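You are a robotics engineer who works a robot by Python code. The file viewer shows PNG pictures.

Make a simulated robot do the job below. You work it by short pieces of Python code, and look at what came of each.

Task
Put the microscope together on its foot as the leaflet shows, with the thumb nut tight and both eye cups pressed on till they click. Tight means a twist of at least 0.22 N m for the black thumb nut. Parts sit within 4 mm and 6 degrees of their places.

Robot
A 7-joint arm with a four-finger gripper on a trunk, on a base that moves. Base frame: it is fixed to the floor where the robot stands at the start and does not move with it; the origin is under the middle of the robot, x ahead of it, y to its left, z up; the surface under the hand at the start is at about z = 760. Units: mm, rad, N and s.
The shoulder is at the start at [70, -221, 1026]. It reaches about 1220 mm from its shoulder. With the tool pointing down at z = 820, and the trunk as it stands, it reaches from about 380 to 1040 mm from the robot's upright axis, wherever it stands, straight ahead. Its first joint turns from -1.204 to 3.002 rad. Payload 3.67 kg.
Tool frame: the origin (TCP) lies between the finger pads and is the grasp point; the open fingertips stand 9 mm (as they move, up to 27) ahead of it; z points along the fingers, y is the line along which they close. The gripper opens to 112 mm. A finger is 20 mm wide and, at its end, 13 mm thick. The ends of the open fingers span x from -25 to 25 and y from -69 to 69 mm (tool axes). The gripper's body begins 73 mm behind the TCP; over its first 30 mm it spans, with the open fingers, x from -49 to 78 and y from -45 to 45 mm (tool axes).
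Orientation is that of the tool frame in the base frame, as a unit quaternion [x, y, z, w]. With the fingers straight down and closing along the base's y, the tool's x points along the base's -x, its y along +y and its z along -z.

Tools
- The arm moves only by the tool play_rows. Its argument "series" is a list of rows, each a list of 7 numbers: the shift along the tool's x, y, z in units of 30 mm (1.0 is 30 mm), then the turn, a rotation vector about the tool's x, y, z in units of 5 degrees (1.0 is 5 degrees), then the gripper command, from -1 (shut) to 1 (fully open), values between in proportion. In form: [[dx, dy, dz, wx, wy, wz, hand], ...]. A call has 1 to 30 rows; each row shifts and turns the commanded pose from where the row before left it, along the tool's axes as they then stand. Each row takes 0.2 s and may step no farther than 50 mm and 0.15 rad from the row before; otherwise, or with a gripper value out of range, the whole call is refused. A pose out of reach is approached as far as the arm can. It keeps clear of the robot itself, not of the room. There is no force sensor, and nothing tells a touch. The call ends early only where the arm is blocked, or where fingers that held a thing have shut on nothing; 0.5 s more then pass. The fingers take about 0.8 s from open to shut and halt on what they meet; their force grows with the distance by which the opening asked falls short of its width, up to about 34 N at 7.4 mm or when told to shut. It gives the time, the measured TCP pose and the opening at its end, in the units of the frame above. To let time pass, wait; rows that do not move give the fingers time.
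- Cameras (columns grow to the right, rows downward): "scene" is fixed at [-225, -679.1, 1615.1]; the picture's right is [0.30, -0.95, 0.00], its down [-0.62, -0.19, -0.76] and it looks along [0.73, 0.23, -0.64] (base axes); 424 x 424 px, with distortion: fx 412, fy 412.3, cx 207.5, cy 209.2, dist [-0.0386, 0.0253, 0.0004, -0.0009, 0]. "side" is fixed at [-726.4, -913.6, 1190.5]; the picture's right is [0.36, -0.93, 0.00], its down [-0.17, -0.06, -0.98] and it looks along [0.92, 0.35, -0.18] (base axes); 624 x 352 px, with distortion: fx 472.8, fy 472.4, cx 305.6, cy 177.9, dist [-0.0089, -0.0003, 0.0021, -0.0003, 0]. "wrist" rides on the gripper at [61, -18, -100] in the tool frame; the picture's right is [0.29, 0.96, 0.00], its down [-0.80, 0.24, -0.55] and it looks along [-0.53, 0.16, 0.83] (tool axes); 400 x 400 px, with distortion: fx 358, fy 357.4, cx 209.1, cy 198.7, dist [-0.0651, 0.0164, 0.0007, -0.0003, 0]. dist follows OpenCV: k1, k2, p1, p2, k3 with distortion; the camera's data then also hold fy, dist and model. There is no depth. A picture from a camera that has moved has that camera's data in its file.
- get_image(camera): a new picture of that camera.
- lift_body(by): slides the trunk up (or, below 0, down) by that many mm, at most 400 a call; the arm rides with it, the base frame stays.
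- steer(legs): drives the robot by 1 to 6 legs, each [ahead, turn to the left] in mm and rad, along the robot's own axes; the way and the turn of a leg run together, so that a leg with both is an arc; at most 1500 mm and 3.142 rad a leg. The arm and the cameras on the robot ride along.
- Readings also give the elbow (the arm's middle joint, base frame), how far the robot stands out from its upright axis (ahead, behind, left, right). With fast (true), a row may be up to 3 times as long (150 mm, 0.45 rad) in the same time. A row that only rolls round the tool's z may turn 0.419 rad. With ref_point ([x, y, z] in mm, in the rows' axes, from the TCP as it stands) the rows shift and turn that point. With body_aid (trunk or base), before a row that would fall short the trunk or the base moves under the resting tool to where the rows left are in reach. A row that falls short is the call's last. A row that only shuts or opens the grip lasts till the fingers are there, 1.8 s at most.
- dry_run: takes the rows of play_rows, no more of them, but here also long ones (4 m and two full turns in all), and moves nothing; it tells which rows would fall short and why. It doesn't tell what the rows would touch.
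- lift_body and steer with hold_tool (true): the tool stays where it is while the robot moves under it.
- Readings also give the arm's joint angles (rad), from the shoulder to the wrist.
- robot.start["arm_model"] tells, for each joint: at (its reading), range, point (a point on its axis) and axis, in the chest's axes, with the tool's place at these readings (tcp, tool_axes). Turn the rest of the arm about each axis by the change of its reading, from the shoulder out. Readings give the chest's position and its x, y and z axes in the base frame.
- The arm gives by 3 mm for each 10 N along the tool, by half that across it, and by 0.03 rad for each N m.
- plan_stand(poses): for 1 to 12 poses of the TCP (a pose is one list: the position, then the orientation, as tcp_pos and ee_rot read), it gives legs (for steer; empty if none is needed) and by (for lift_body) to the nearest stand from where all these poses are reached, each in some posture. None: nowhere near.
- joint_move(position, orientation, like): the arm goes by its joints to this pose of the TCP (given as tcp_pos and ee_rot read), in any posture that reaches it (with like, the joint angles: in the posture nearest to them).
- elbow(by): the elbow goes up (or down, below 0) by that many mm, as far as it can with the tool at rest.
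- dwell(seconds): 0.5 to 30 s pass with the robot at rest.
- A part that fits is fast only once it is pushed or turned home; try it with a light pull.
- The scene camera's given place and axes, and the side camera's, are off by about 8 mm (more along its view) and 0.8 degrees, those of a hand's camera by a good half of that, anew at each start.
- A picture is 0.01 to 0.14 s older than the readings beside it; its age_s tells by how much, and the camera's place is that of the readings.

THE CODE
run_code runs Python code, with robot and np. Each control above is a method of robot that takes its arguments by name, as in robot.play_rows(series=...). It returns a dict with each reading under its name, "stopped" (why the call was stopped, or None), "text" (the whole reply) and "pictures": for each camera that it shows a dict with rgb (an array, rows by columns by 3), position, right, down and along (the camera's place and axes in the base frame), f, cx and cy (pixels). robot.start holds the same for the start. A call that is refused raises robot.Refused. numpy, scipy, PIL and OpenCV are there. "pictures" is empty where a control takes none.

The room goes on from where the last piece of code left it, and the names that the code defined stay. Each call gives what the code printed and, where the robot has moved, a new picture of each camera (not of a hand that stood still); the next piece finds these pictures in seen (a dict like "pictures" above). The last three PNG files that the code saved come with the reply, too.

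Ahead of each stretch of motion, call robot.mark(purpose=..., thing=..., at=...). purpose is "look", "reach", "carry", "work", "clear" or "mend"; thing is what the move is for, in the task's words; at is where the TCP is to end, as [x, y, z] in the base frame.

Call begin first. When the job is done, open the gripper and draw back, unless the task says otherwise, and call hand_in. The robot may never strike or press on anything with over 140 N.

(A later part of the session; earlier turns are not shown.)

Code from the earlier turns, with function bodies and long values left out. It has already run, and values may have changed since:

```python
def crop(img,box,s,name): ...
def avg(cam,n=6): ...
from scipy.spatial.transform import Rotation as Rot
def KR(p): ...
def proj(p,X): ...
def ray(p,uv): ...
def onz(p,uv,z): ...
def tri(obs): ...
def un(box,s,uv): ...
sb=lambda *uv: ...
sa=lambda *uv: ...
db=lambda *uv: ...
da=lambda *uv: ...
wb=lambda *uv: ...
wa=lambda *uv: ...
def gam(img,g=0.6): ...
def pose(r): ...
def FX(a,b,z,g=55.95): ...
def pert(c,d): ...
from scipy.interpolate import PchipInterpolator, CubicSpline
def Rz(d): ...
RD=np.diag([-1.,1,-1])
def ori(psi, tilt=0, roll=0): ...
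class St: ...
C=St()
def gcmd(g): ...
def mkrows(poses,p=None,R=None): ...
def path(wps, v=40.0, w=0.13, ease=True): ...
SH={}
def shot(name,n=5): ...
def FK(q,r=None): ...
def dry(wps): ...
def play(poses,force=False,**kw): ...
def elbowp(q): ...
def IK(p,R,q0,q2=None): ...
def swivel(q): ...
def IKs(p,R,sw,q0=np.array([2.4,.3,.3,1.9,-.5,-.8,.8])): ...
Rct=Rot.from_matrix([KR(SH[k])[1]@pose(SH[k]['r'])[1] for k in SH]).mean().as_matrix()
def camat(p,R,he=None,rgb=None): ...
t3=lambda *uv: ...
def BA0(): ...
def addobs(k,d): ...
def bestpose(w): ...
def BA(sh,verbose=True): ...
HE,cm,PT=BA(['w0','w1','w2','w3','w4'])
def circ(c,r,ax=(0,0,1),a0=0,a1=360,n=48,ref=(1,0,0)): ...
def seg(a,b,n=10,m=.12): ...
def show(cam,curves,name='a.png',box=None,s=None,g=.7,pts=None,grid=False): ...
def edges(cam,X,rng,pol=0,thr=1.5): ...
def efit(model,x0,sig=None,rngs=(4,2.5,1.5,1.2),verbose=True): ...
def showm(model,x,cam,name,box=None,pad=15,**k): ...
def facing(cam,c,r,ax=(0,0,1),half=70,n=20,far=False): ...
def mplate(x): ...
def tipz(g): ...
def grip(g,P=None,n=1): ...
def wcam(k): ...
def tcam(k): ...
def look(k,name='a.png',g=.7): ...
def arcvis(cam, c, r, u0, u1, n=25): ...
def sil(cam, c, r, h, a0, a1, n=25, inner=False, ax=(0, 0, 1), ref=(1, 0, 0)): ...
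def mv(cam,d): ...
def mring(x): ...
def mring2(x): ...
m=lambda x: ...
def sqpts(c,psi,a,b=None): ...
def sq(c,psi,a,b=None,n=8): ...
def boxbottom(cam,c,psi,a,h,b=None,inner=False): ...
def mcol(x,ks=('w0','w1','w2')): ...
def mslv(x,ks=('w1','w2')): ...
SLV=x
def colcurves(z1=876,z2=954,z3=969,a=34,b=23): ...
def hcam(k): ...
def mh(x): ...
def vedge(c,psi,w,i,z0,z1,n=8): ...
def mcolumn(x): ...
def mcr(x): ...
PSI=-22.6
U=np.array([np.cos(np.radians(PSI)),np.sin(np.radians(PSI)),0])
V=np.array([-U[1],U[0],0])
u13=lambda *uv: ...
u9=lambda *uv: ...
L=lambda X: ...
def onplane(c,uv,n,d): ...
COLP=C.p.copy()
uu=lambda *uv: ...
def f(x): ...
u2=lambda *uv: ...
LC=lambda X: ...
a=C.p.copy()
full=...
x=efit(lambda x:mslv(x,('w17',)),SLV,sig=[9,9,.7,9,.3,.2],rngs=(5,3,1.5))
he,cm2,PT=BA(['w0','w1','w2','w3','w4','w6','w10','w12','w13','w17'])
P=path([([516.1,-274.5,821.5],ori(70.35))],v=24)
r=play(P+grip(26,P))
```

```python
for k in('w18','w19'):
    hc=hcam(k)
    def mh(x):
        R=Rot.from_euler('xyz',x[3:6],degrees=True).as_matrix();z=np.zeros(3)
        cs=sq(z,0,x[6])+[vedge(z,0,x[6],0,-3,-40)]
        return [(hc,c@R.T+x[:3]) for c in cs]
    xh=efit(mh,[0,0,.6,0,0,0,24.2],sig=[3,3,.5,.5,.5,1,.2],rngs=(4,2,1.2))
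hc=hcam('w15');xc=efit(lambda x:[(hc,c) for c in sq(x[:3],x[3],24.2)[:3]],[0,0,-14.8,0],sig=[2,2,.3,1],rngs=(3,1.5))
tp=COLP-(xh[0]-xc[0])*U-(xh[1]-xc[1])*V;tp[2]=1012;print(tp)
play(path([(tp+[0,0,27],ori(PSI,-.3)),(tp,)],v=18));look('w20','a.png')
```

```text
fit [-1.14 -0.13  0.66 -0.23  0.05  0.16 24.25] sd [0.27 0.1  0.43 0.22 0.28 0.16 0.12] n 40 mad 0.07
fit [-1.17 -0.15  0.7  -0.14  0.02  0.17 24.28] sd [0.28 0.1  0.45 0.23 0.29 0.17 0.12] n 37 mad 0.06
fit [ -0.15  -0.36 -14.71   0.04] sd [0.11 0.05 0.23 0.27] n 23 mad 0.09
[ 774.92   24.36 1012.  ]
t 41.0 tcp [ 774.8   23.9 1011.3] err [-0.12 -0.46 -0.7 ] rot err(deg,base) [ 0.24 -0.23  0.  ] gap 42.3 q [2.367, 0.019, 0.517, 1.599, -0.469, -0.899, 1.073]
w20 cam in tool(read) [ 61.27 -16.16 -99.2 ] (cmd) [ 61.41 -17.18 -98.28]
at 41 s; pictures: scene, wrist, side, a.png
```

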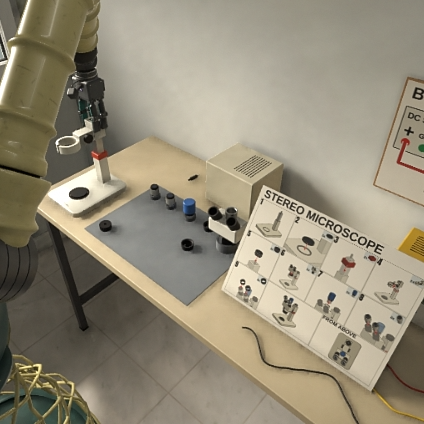

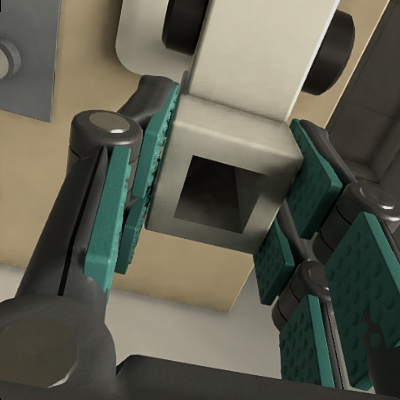

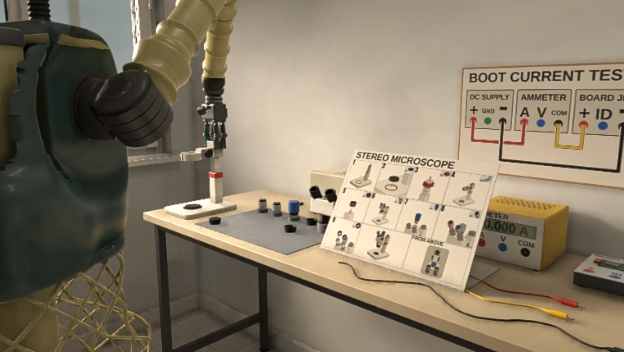

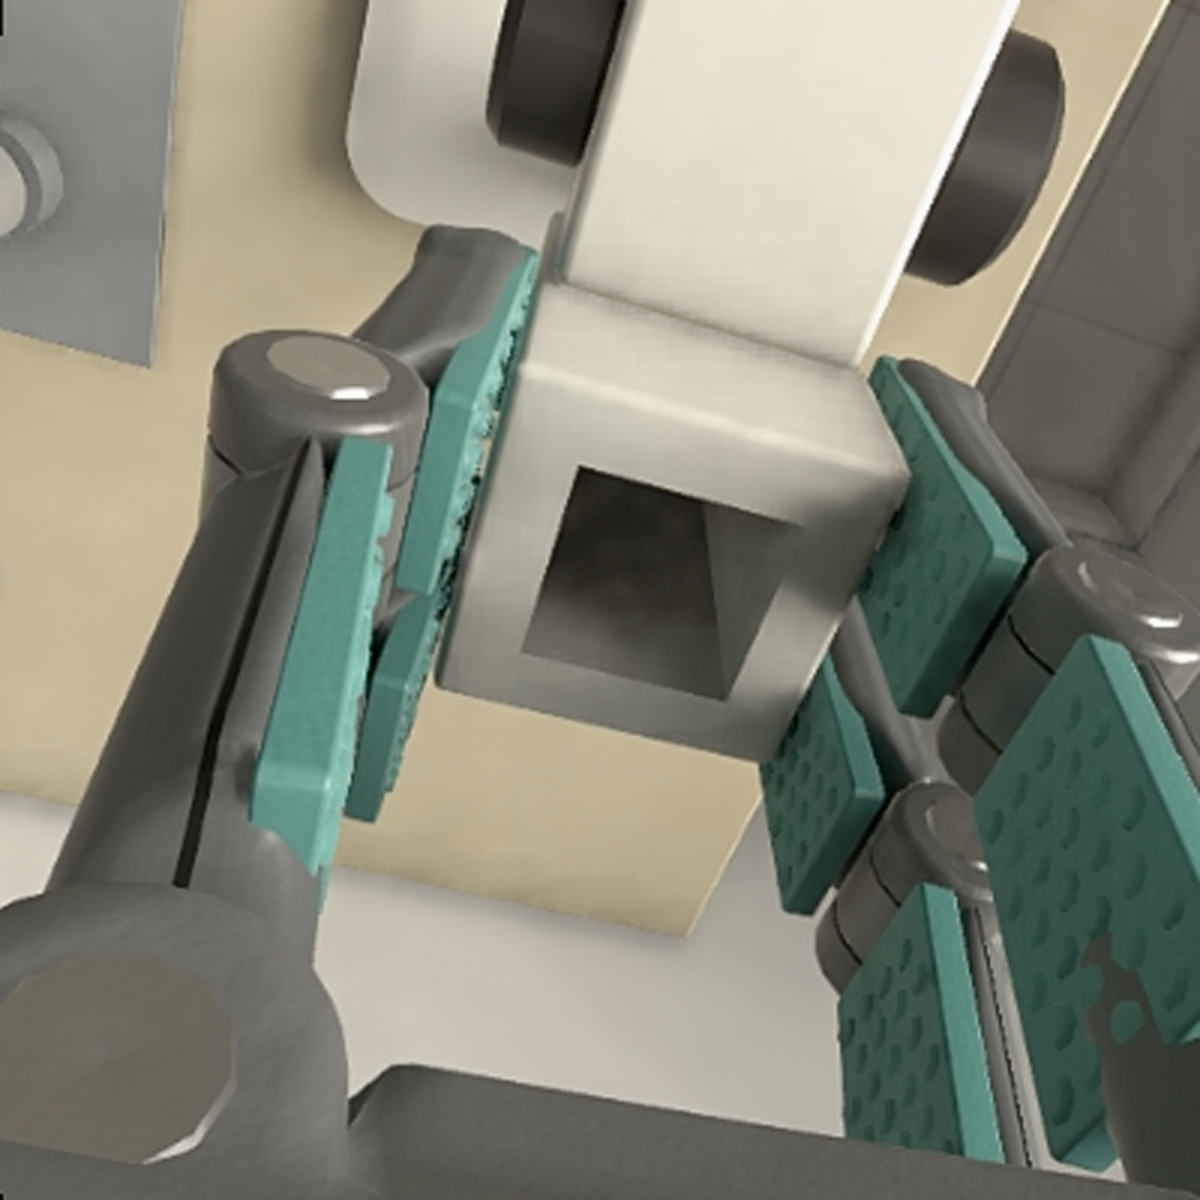

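```python
def trace(k,us,z,n=14):
    c=cm[k];X=np.array([onz(c,t3(*u),z) for u in us]);d=np.r_[0,np.cumsum(np.linalg.norm(np.diff(X,axis=0),axis=1))]
    X=(CubicSpline(d,X) if len(us)>2 else PchipInterpolator(d,X))(np.linspace(0,d[-1],n))
    e,nn,ok=edges(c,X,2);return np.array([onz(c,u,z) for u in e[ok]])
TR=[trace('w13',[(187,40),(164,360)],762),trace('w13',[(20,345),(150,376)],762),trace('w13',[(368,35),(352,140),(355,180),(375,213),(415,235)],776,20),
    trace('w13',[(370,868),(680,933)],760),trace('w13',[(697,925),(742,840)],760,8),trace('w13',[(1150,25),(985,365)],760),trace('w13',[(20,795),(70,805)],760,5),trace('w13',[(30,135),(62,160),(73,200),(60,235)],763,10)]
x=efit(lambda x:[(pert(cm['w20'],x),t) for t in TR],np.zeros(6),sig=[.8]*3+[.003]*3,rngs=(3,2,1.5));print(np.degrees(x[3:]))
c20=pert(cm['w20'],x)
def tohand(cam,X):
    hc=camat(np.zeros(3),RD);K,R=KR(cam);K,Rh=KR(hc);return (np.atleast_2d(X)-cam['position'])@R.T@Rh+hc['position']
Xc=np.mean([onz(cm['w13'],u13(*u),946.4) for u in[(233,488),(558,1057)]],0);Xc2=onz(cm['w13'],u13(558,1057),946.4)-11.85*(U+V)
print(Xc,Xc2,tohand(c20,Xc),tohand(c20,Xc2),'sleeve',xh[:2])
```

```text
fit [-0.16  0.35 -0.6  -0.   -0.    0.  ] sd [0.26 0.38 0.19 0.   0.   0.  ] n 98 mad 0.13
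[-0.06 -0.14  0.13]
[773.85  25.93 946.4 ] [774.11  26.08 946.4 ] [[ -1.42   0.66 -64.95]] [[ -1.23   0.91 -64.95]] sleeve [-1.17 -0.15]
at 41 s; pictures: none, as the robot has not moved
```

```python
tp=C.p+.9*V-.1*U
robot.mark(purpose='carry',thing='carrier',at=[tp[0],tp[1],952])
r=play(path([(tp-[0,0,3],ori(PSI-.15,-.3)),(tp-[0,0,14],)],v=4,ease=False))
assert r['tcp_pos'][2]-C.p[2]<2.5
tp[2]=951;r=play(path([(tp,)],v=15));look('w21','a.png')
```

```text
t 42.2 tcp [774.9  24.9 997.2] err [-0.27 -0.33 -0.8 ] rot err(deg,base) [0.06 0.04 0.26] gap 42.3 q [2.351, 0.014, 0.511, 1.599, -0.469, -0.883, 1.075]
t 43.7 tcp [774.9  26.  953.5] err [-0.27  0.77  2.5 ] rot err(deg,base) [0.18 0.02 0.02] gap 42.3 q [2.3, -0.005, 0.49, 1.604, -0.487, -0.822, 1.089]
w21 cam in tool(read) [ 61.11 -18.23 -98.34] (cmd) [  61.52  -17.91 -100.88]
at 44 s; pictures: scene, wrist, side, a.png
```

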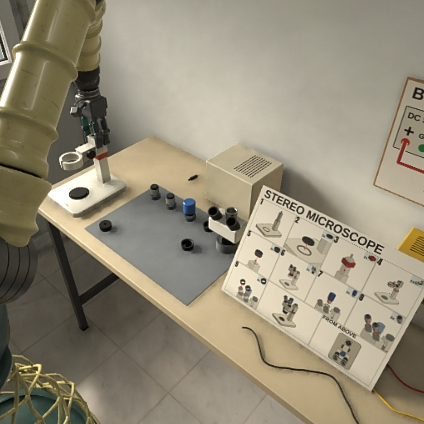

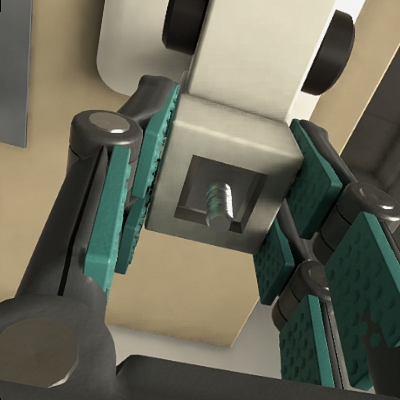

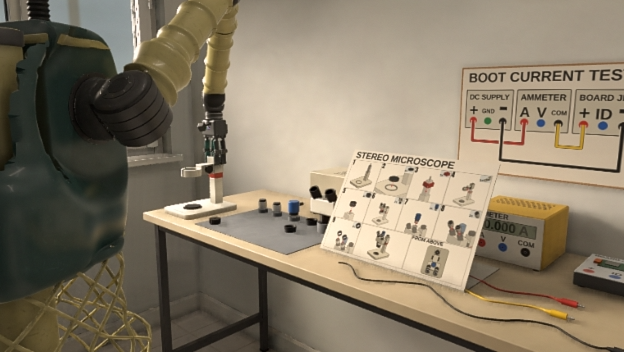

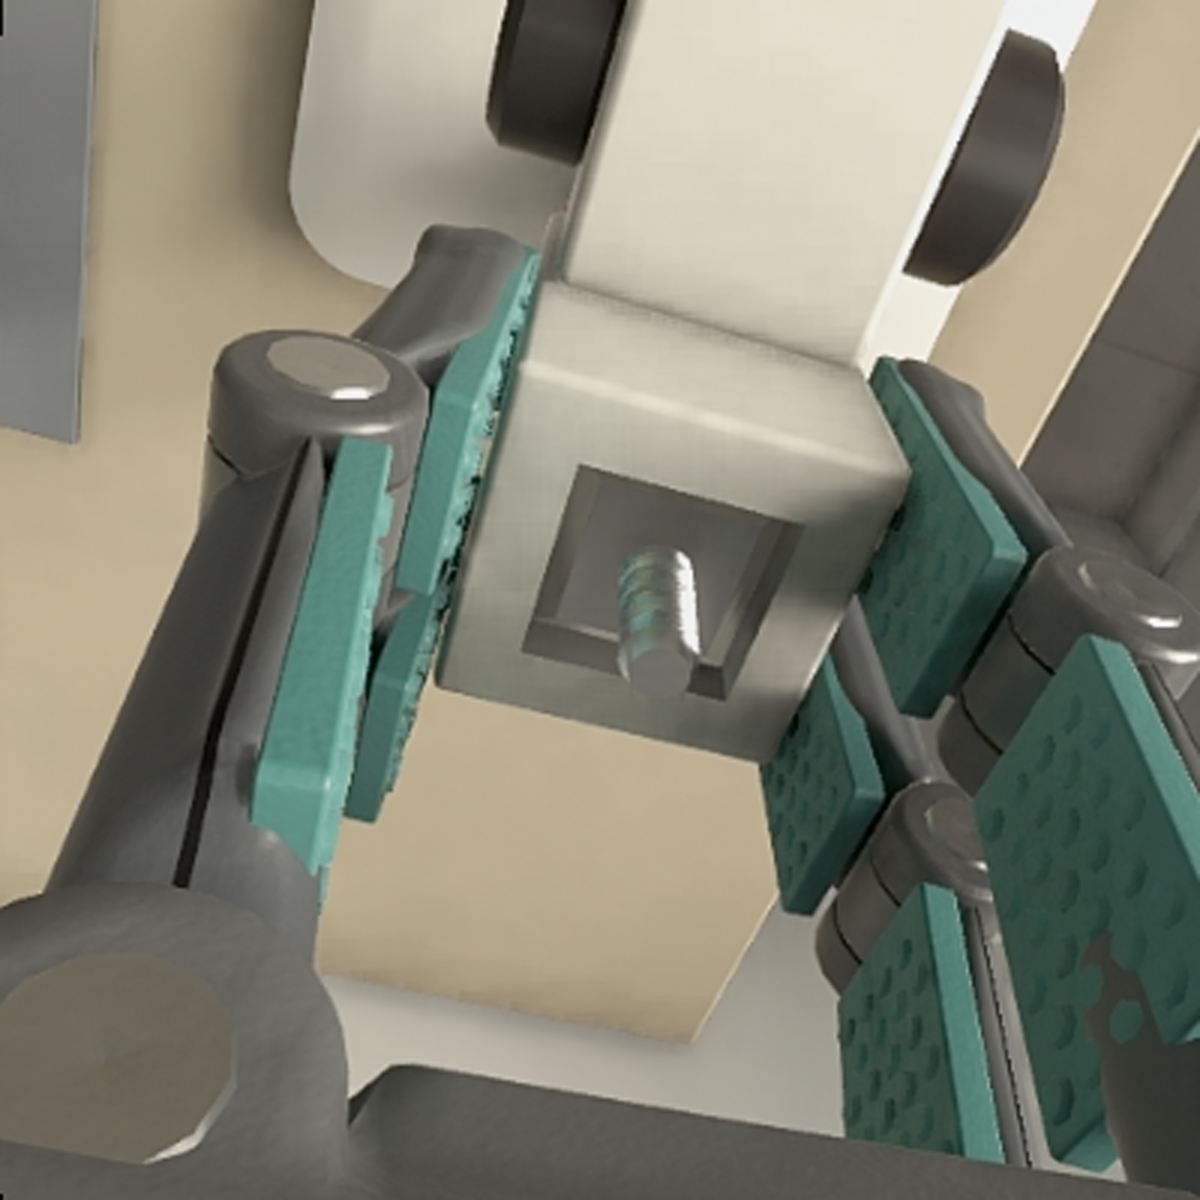

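```python
hc=hcam('w21');print('stud top',onplane(hc,t3(657,672),[1,0,0],-1.2),'base',onplane(hc,t3(657,547),[1,0,0],-5.2))
def mnut(x,ks=('w17',)): return [m for k in ks for m in[(cm[k],circ(x[:3],x[3])),(cm[k],facing(cm[k],x[:3]-[0,0,x[4]],x[3],half=60)),(cm[k],circ(x[:3],x[5],n=16))]]
NUT=efit(mnut,[566.5,-94.1,780.1,18,17,3.7],sig=[1,1,.3,3,3,1])
a=C.p.copy()
robot.mark(purpose='clear',thing='carrier',at=(a+[0,0,55]).tolist())
P=grip(60);C.g=60.
full=P+path([(a+[0,0,52],ori(PSI)),([715,-45,1000],ori(5)),([590,-92,880],ori(65)),([566.5,-94.1,830],ori(85),54)],v=42,w=.14)
robot.mark(purpose='reach',thing='thumb nut',at=[566.5,-94.1,794.3])
play(full);look('w22','a.png')
x=efit(lambda x:mnut(x,('w22',)),NUT,sig=[3,3,.5,1,1,1],rngs=(5,3,2));NUT2=x;showm(lambda x:mnut(x,('w22',)),x,cm['w22'],'b.png',s=7)
```

```text
stud top [-1.2  -0.46 14.91] base [-5.2  -1.45 -1.5 ]
fit [566.25 -94.09 780.1   18.39  16.31   4.03] sd [0.1  0.38 0.28 0.07 0.16 0.09] n 84 mad 0.16
t 47.7 tcp [566.  -95.5 829.7] err [-0.5 -1.4 -0.3] rot err(deg,base) [0.17 0.15 0.06] gap 54.9 q [2.244, 0.304, 0.504, 2.194, -1.318, -0.59, -0.099]
w22 cam in tool(read) [ 61.86 -19.54 -98.93] (cmd) [ 63.54 -19.51 -98.4 ]
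fit [566.6  -92.44 780.15  18.49  21.46   4.24] sd [0.07 0.23 0.5  0.08 0.44 0.05] n 79 mad 0.39
b.png box (157, 69, 271, 191) s 7
at 48 s; pictures: scene, wrist, side, a.png, b.png
```

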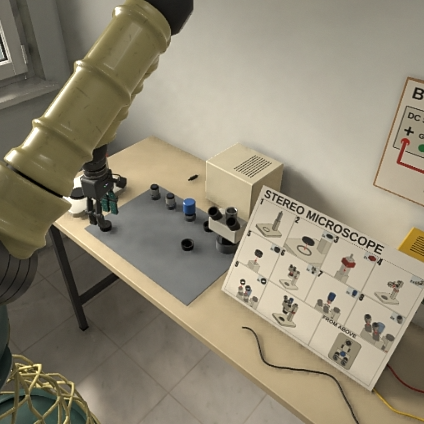

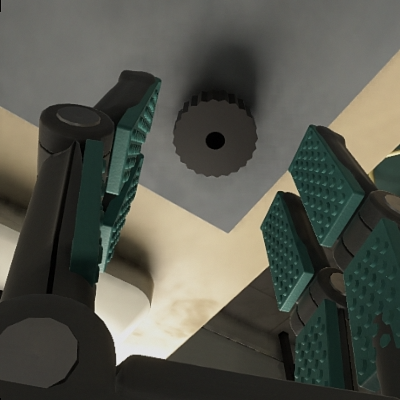

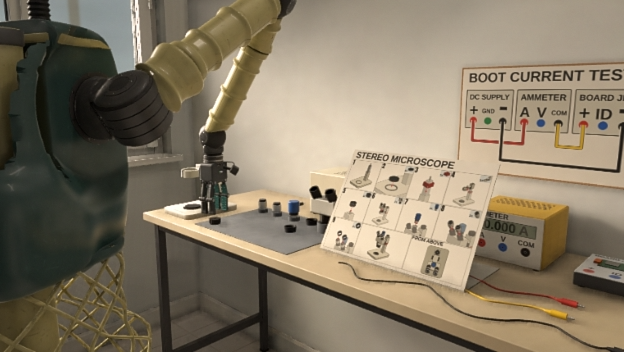

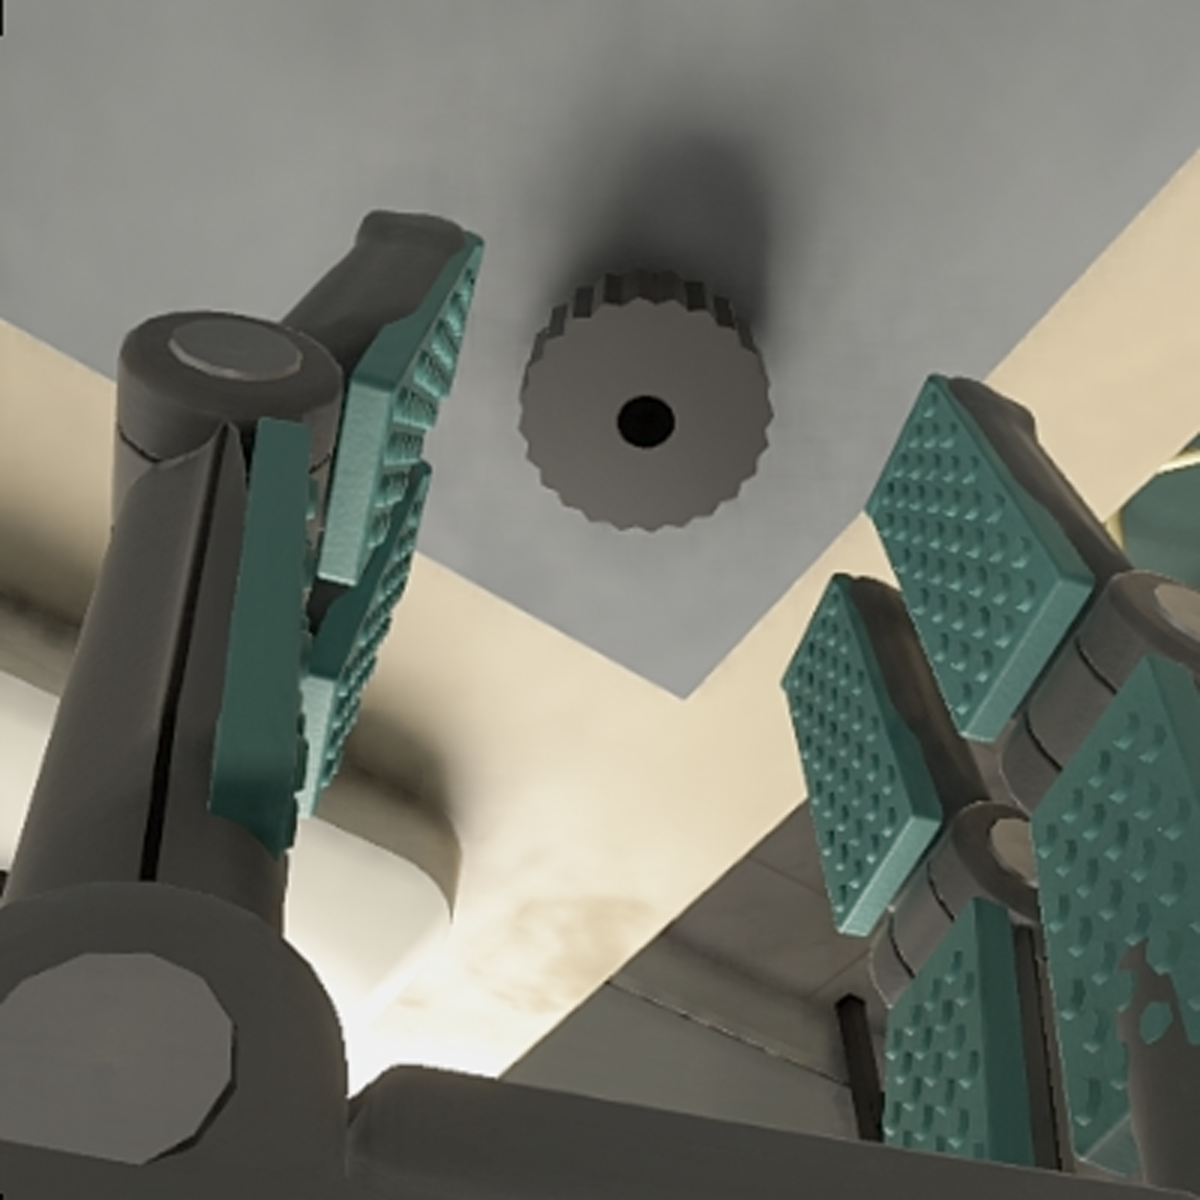

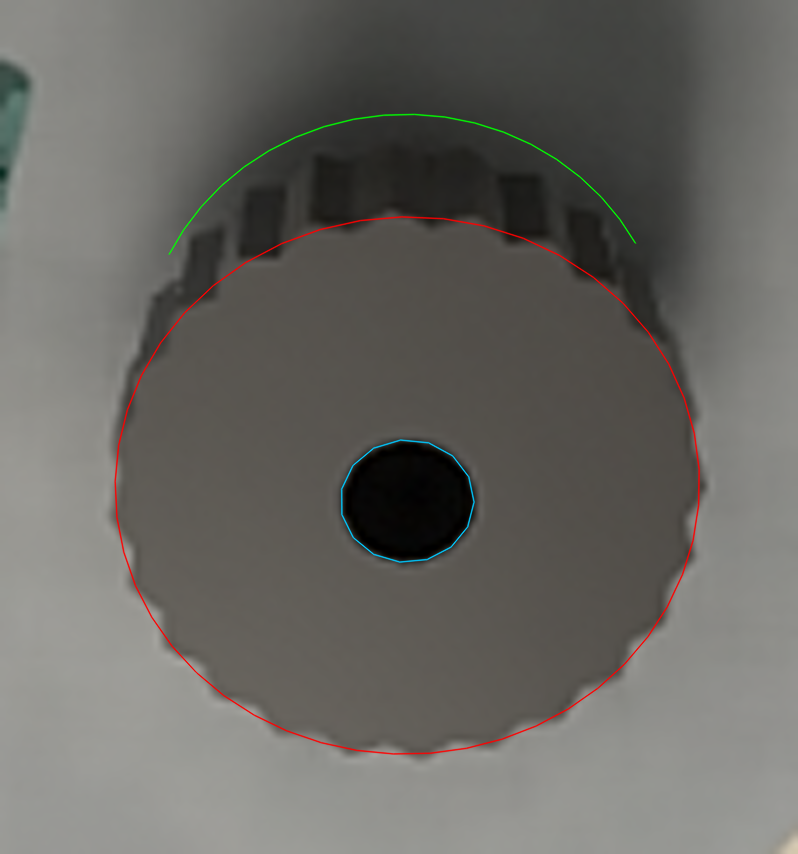

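```python
def bestpose(w):
    p,R=pose(w['r']);a,A=w['cmd'];Rc_=KR(w)[1].T@Rct
    Rm=Rot.from_matrix([R,A,Rc_]).mean([.35,.3,.35]).as_matrix();pc=w['position']-Rc_@np.array([60.7,-17.9,-98.4])
    return .48*p+.3*a+.22*pc,Rm
robot.mark(purpose='reach',thing='thumb nut',at=[566.6,-92.8,794.3])
P=path([([566.6,-92.8,794.3],ori(92))],v=22);r=play(P+grip(22,P));look('w23',None)
hc=hcam('w23');m=lambda x:[(hc,circ(x[:3],18.45)),(hc,circ(x[:3],x[3],n=20))]
xn=efit(m,[0,0,-15,4.2],sig=[3,3,1,1]);showm(m,xn,hc,'a.png',(140,80,310,250),s=5)
```

```text
t 49.1 tcp [565.4 -93.5 792.3] err [-1.2 -0.7 -2. ] rot err(deg,base) [ 0.24 -0.08 -0.06] gap 36.1 q [2.187, 0.271, 0.482, 2.175, -1.403, -0.546, -0.143]
w23 cam in tool(read) [ 60.37 -19.6  -99.73] (cmd) [ 61.47 -18.17 -97.5 ]
fit [ -0.47  -0.06 -13.37   4.28] sd [0.16 0.08 0.3  0.03] n 57 mad 0.31
a.png box (140, 80, 310, 250) s 5
at 49 s; pictures: scene, wrist, side, a.png
```

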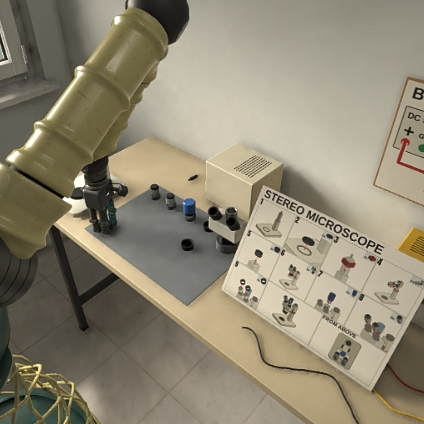

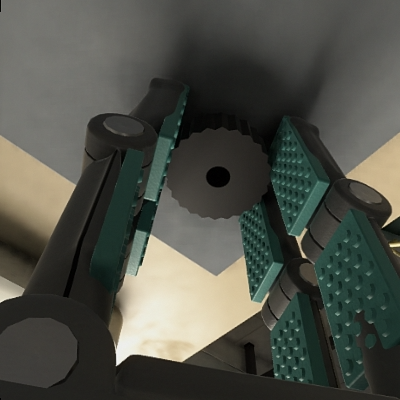

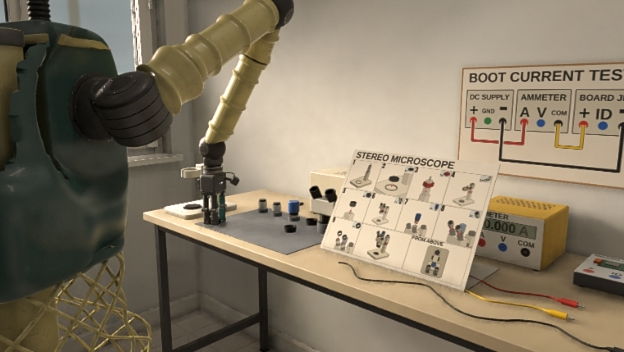

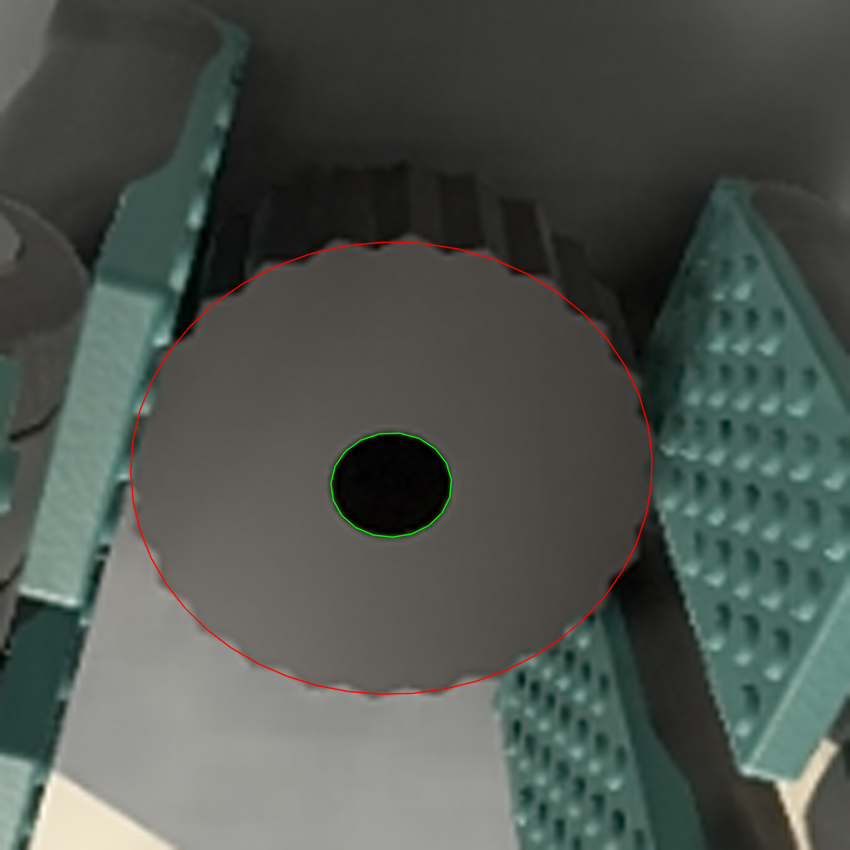

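```python
STUD=np.array([774.0,26.0,968.4])
robot.mark(purpose='carry',thing='thumb nut',at=[774,26,996])
play(path([([585,-93,865],ori(112)),([725,-15,1015],ori(178)),([774,26,1008],ori(198))],v=36,w=.14));look('w24','a.png')
```

```text
t 52.5 tcp [ 774.4   25.4 1007.9] err [ 0.4 -0.6 -0.1] rot err(deg,base) [-0.02  0.11  0.06] gap 36.1 q [2.068, 0.319, 1.021, 1.597, -1.077, -1.222, -2.402]
w24 cam in tool(read) [ 60.87 -19.56 -99.81] (cmd) [ 61.24 -18.9  -99.6 ]
at 52 s; pictures: scene, wrist, side, a.png
```

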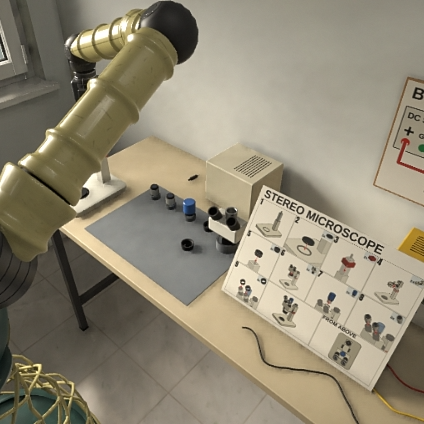

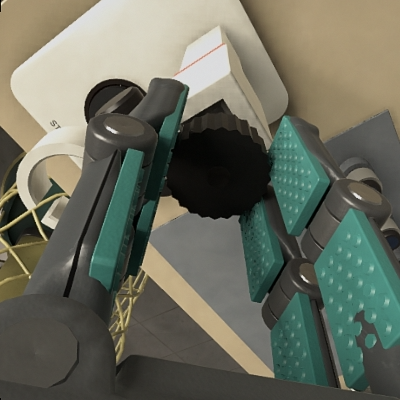

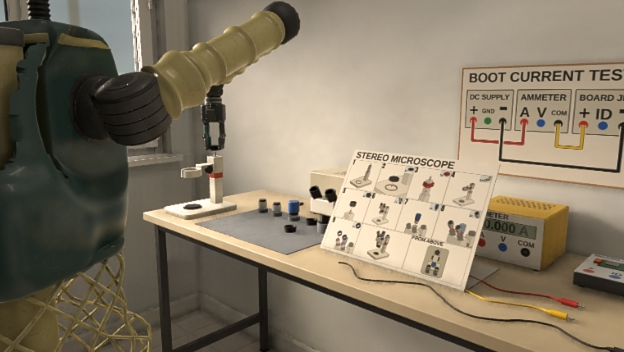

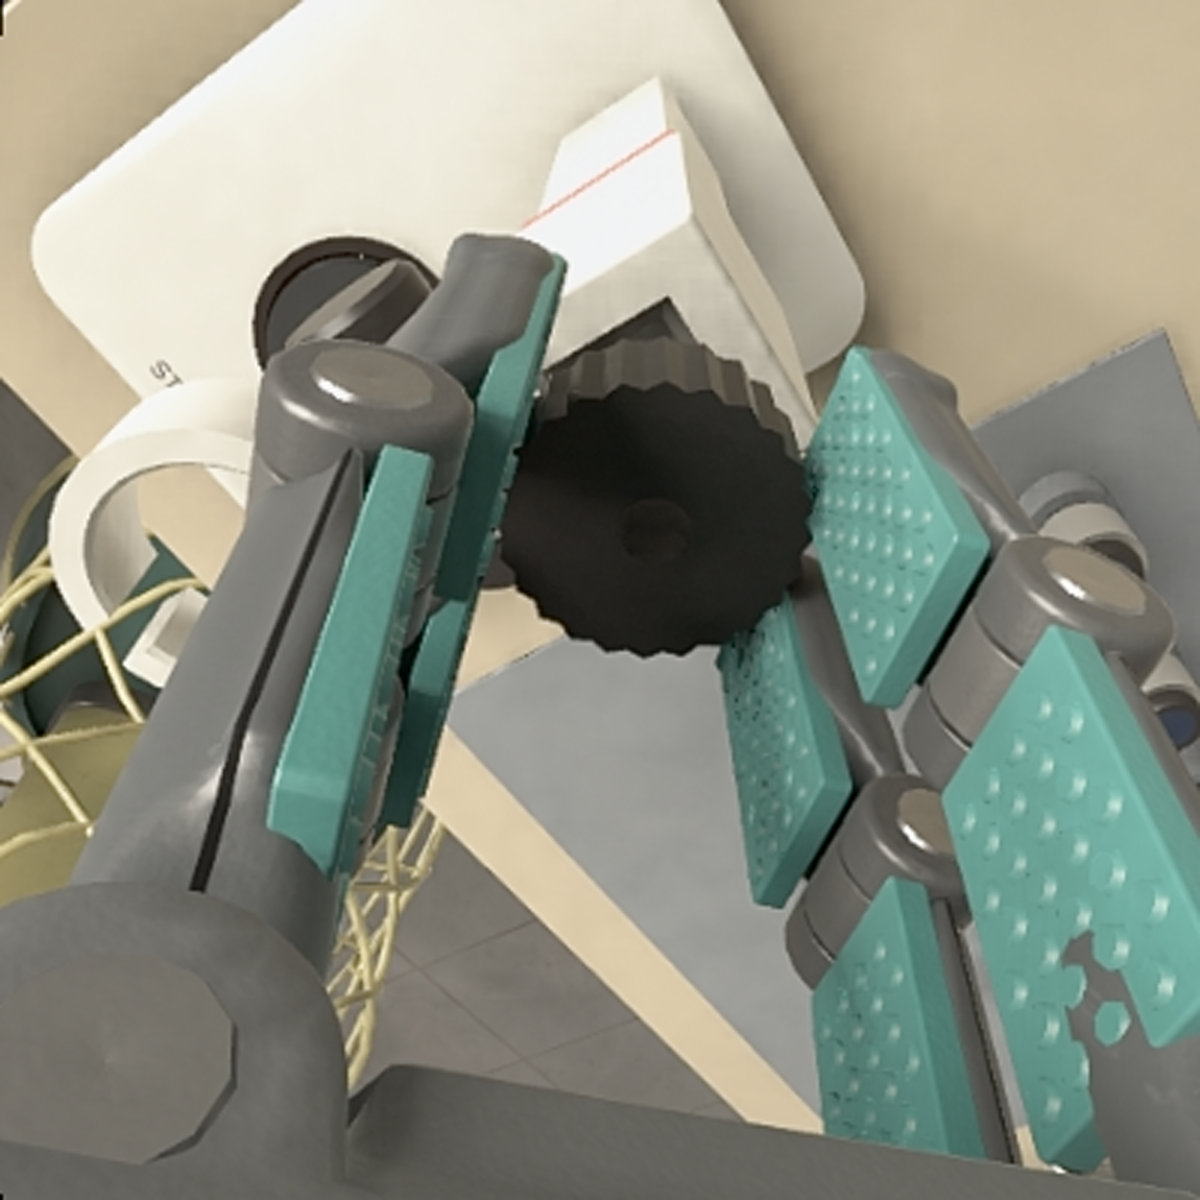

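```python
c=cm['w24'];p,R=bestpose(SH['w24']);print(p,C.r['elbow'])
print('sleeve top z',bestpose(SH['w21'])[0],pose(SH['w21']['r'])[0])
def m(x):
    P=sqpts([x[0],x[1],x[2]],x[3],24.25);Q=sqpts([x[0],x[1],x[2]-59.3],x[3],41.3)
    return [(c,seg(P[0],P[1],10,.1)[:8]),(c,seg(P[0],P[0]*.68+P[3]*.32,5,.15))]
x=efit(m,[774,26,953.8,PSI],sig=[3,3,.01,.3],rngs=(4,2));showm(m,x,c,'a.png',(160,60,290,230),s=6,g=.5)
hc=hcam('w24');mm=lambda x:[(hc,circ(x[:3],18.45)),(hc,circ(x[:3],4.28,n=20),0,.3)]
xn2=efit(mm,xn[:3],sig=[3,3,.3])
print('stud in hand',tohand(c,np.r_[x[:2],968.4]))
print('mat corner',onz(c,t3(1162,329),761.5),onz(cm['w13'],t3(162,380),761.5))
```

```text
[ 774.14   25.92 1008.28] [521.4, -353.8, 1379.1]
sleeve top z [774.91  25.71 952.77] [774.9  26.  953.5]
fit [772.48  26.42 953.8  -22.69] sd [0.07 0.07 0.01 0.29] n 13 mad 0.01
a.png box (160, 60, 290, 230) s 6
fit [ -0.47  -0.07 -13.55] sd [0.13 0.07 0.24] n 54 mad 0.53
stud in hand [[  1.34  -1.   -39.88]]
mat corner [ 827.53 -149.06  761.5 ] [ 830.25 -148.9   761.5 ]
at 52 s; pictures: a.png
```

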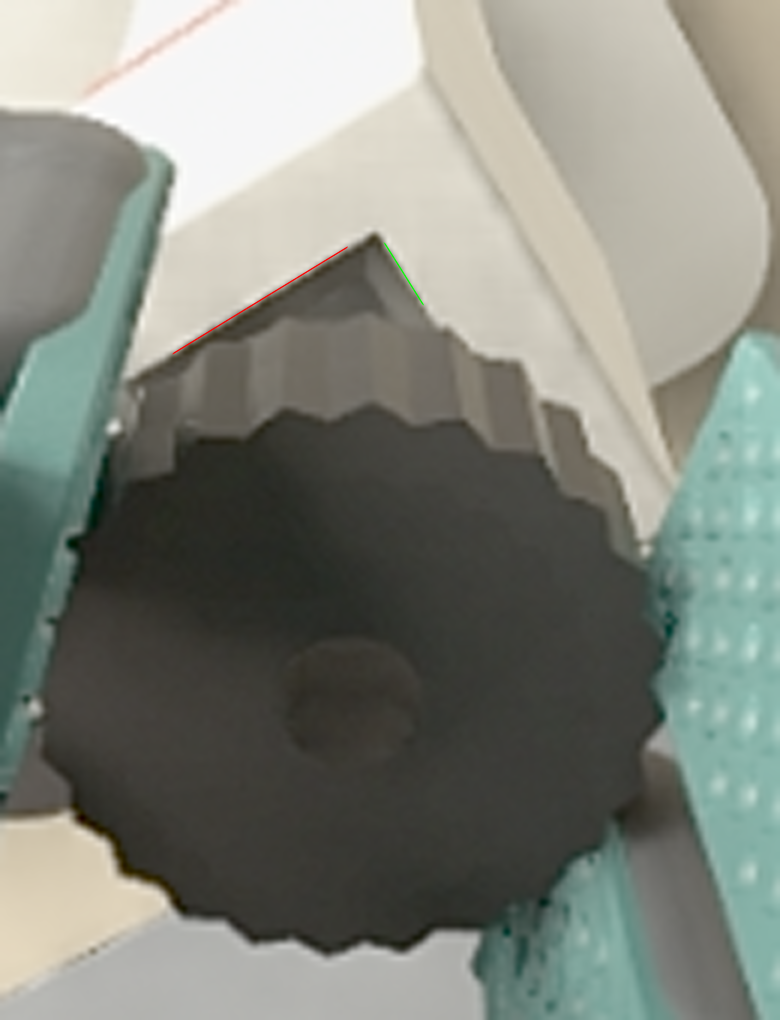

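```python
SC_=np.array([773.3,26.3,0]);EN=np.array([-.8,.05,0])
def nutpose(psi,z,g): return (SC_-Rz(psi)@EN+[0,0,z],ori(psi),g)
print(nutpose(198,0,0)[0])
robot.mark(purpose='carry',thing='thumb nut',at=nutpose(198,994,0)[0].tolist())
r=play([nutpose(198,z,22) for z in(1004,1000,997,994)]);look('w25','a.png',.55)
```

```text
[772.52  26.1    0.  ]
t 53.8 tcp [772.8  26.4 995.4] err [0.28 0.3  1.4 ] rot err(deg,base) [-0.02  0.11 -0.05] gap 36.1 q [2.051, 0.321, 1.019, 1.604, -1.094, -1.211, -2.389]
w25 cam in tool(read) [ 62.72 -17.39 -98.22] (cmd) [ 63.28 -17.5  -99.5 ]
at 54 s; pictures: scene, wrist, side, a.png
```

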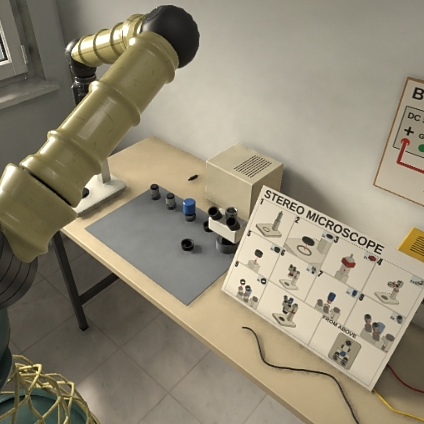

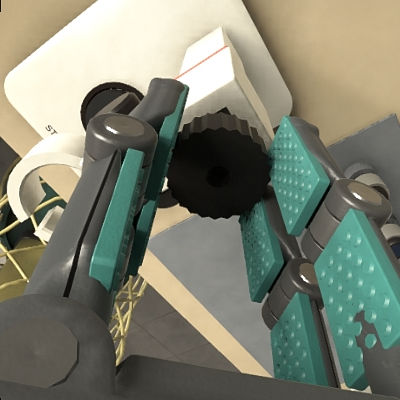

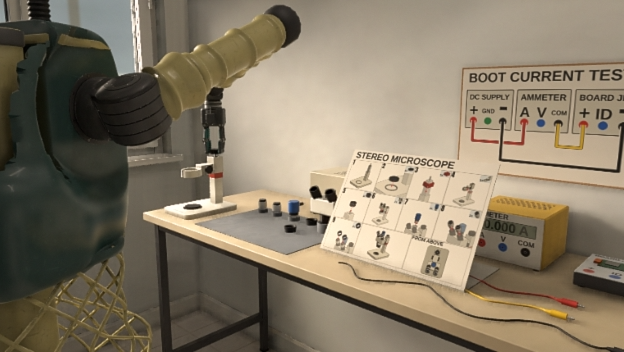

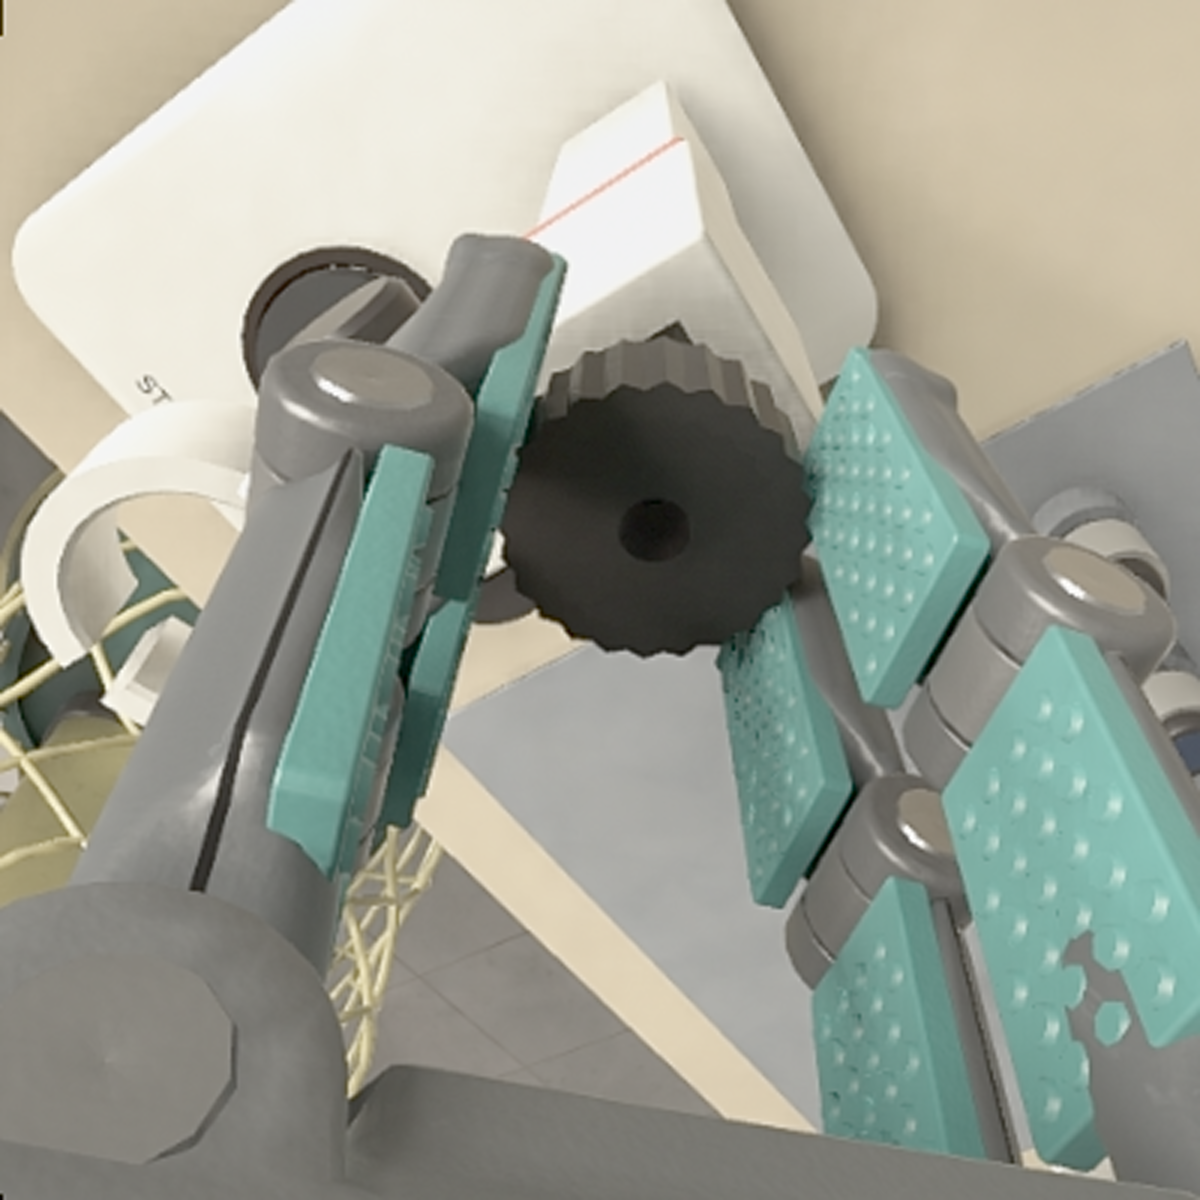

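```python
TR24=[trace('w24',[(290,10),(60,200)],776),trace('w24',[(725,10),(850,250)],776),trace('w24',[(42,285),(130,392)],776,8),trace('w24',[(980,422),(1150,335)],761.5),
      trace('w24',[(440,820),(735,1110)],760),trace('w24',[(460,738),(810,1110)],762),trace('w24',[(240,470),(190,461),(130,478),(92,520),(85,565),(100,605)],917,24),
      trace('w24',[(580,285),(680,222)],953,8),trace('w24',[(698,228),(780,385)],953,8),trace('w24',[(70,468),(50,520),(52,575),(75,620)],917,10)]
x=efit(lambda x:[(pert(cm['w25'],x),t) for t in TR24],np.zeros(6),sig=[1.5]*3+[.003]*3,rngs=(3,2,1.5));print(np.degrees(x[3:]),pert(cm['w25'],x)['position']-cm['w24']['position'])
```

```text
fit [-0.65 -0.37 -0.4   0.   -0.   -0.  ] sd [0.08 0.1  0.11 0.   0.   0.  ] n 127 mad 0.12
[ 0.03 -0.05 -0.03] [ -1.64  -0.04 -13.7 ]
at 54 s; pictures: none, as the robot has not moved
```

```python
robot.mark(purpose='carry',thing='thumb nut',at=nutpose(198,988,0)[0].tolist())
r=play([nutpose(198,z,22) for z in(991,988)]);look('w26',None)
x=efit(lambda x:[(pert(cm['w26'],x),t) for t in TR24],np.zeros(6),sig=[1.5]*3+[.003]*3,rngs=(4,2,1.5));print(np.degrees(x[3:]),pert(cm['w26'],x)['position']-cm['w24']['position'])
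hc=hcam('w26');efit(mm,xn[:3],sig=[3,3,1]);show(hc,[],'a.png',(140,60,310,250),s=5,g=.5)
```

```text
t 54.5 tcp [772.   26.9 990.7] err [-0.52  0.8   2.7 ] rot err(deg,base) [-0.02  0.11 -0.05] gap 36.1 q [2.047, 0.319, 1.016, 1.606, -1.098, -1.204, -2.388]
w26 cam in tool(read) [ 61.26 -17.44 -96.32] (cmd) [ 61.22 -18.28 -98.9 ]
fit [-1.04 -0.51  0.5  -0.   -0.   -0.  ] sd [0.13 0.11 0.12 0.   0.   0.  ] n 127 mad 0.18
[-0.09 -0.2  -0.13] [ -2.9    0.07 -18.29]
fit [ -0.48  -0.24 -13.14] sd [0.13 0.08 0.26] n 52 mad 0.48
at 55 s; pictures: scene, wrist, side, a.png
```

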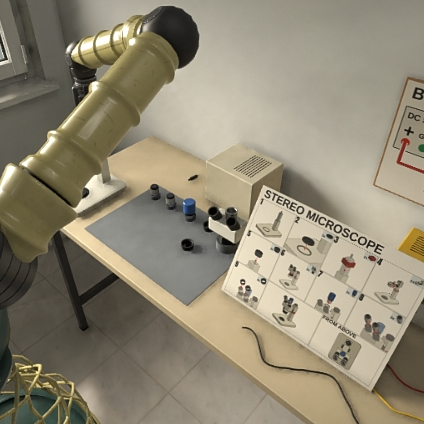

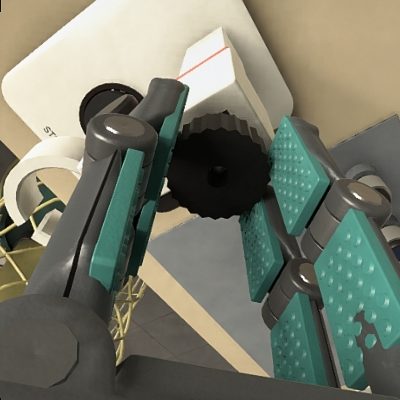

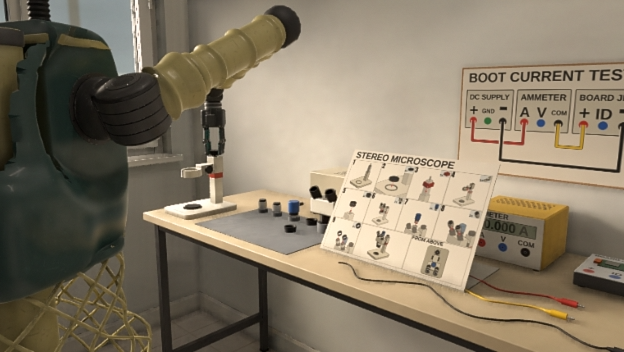

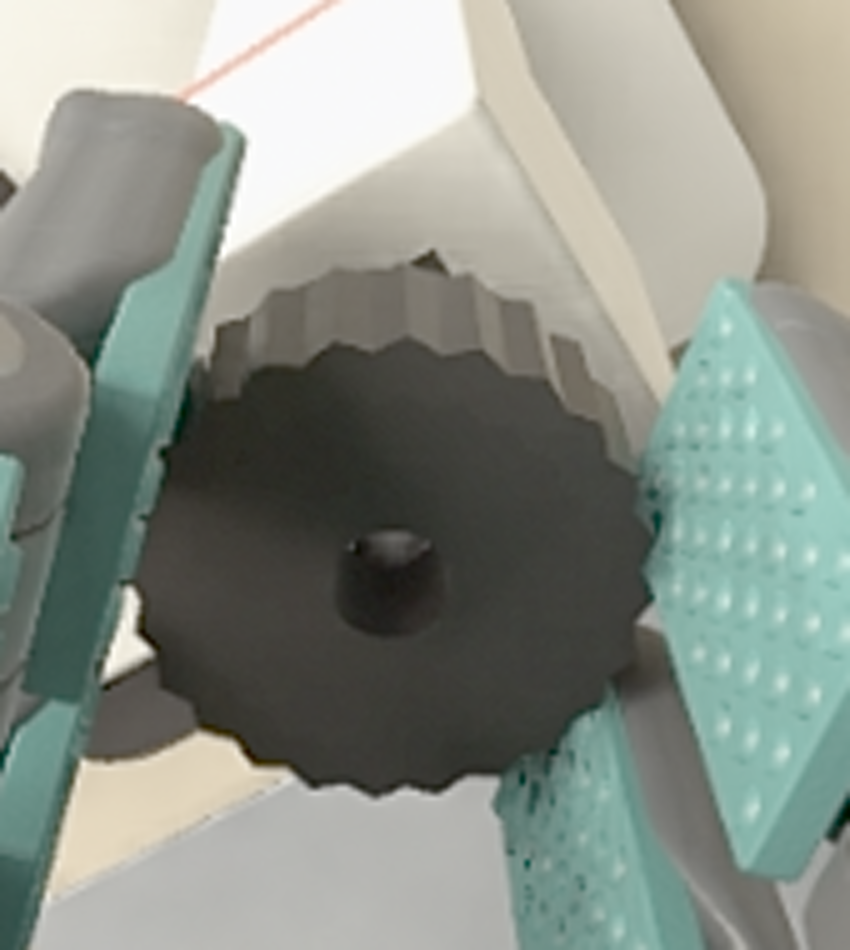

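```python
SC_=np.array([773.1,26.4,0]);EN=np.array([-1.0,.1,0])
def stroke(p0,p1,z0,z1,g,step=22.):
    n=int(np.ceil(abs(p1-p0)/step));return [nutpose(p0+(p1-p0)*i/n,z0+(z1-z0)*i/n,g) for i in range(1,n+1)]
for e in(-112,-135,-150):print(e,robot.dry_run(series=mkrows(stroke(198,e,988,986,22)))['text'])
robot.mark(purpose='work',thing='thumb nut',at=nutpose(-22,986.5,0)[0].tolist())
try: r=play(stroke(198,-22,988,986.5,22,20))
except robot.Refused as e: print('refused',e)
```

```text
-112 every row is in reach
-135 every row is in reach
-150 every row is in reach
t 57.3 tcp [774.   25.9 988.6] err [ 0.01 -0.03  2.1 ] rot err(deg,base) [ 0.25  0.07 -0.37] gap 36.1 q [2.402, -0.115, 0.368, 1.606, -0.222, -0.815, 0.892]
at 57 s; pictures: scene, wrist, side
```

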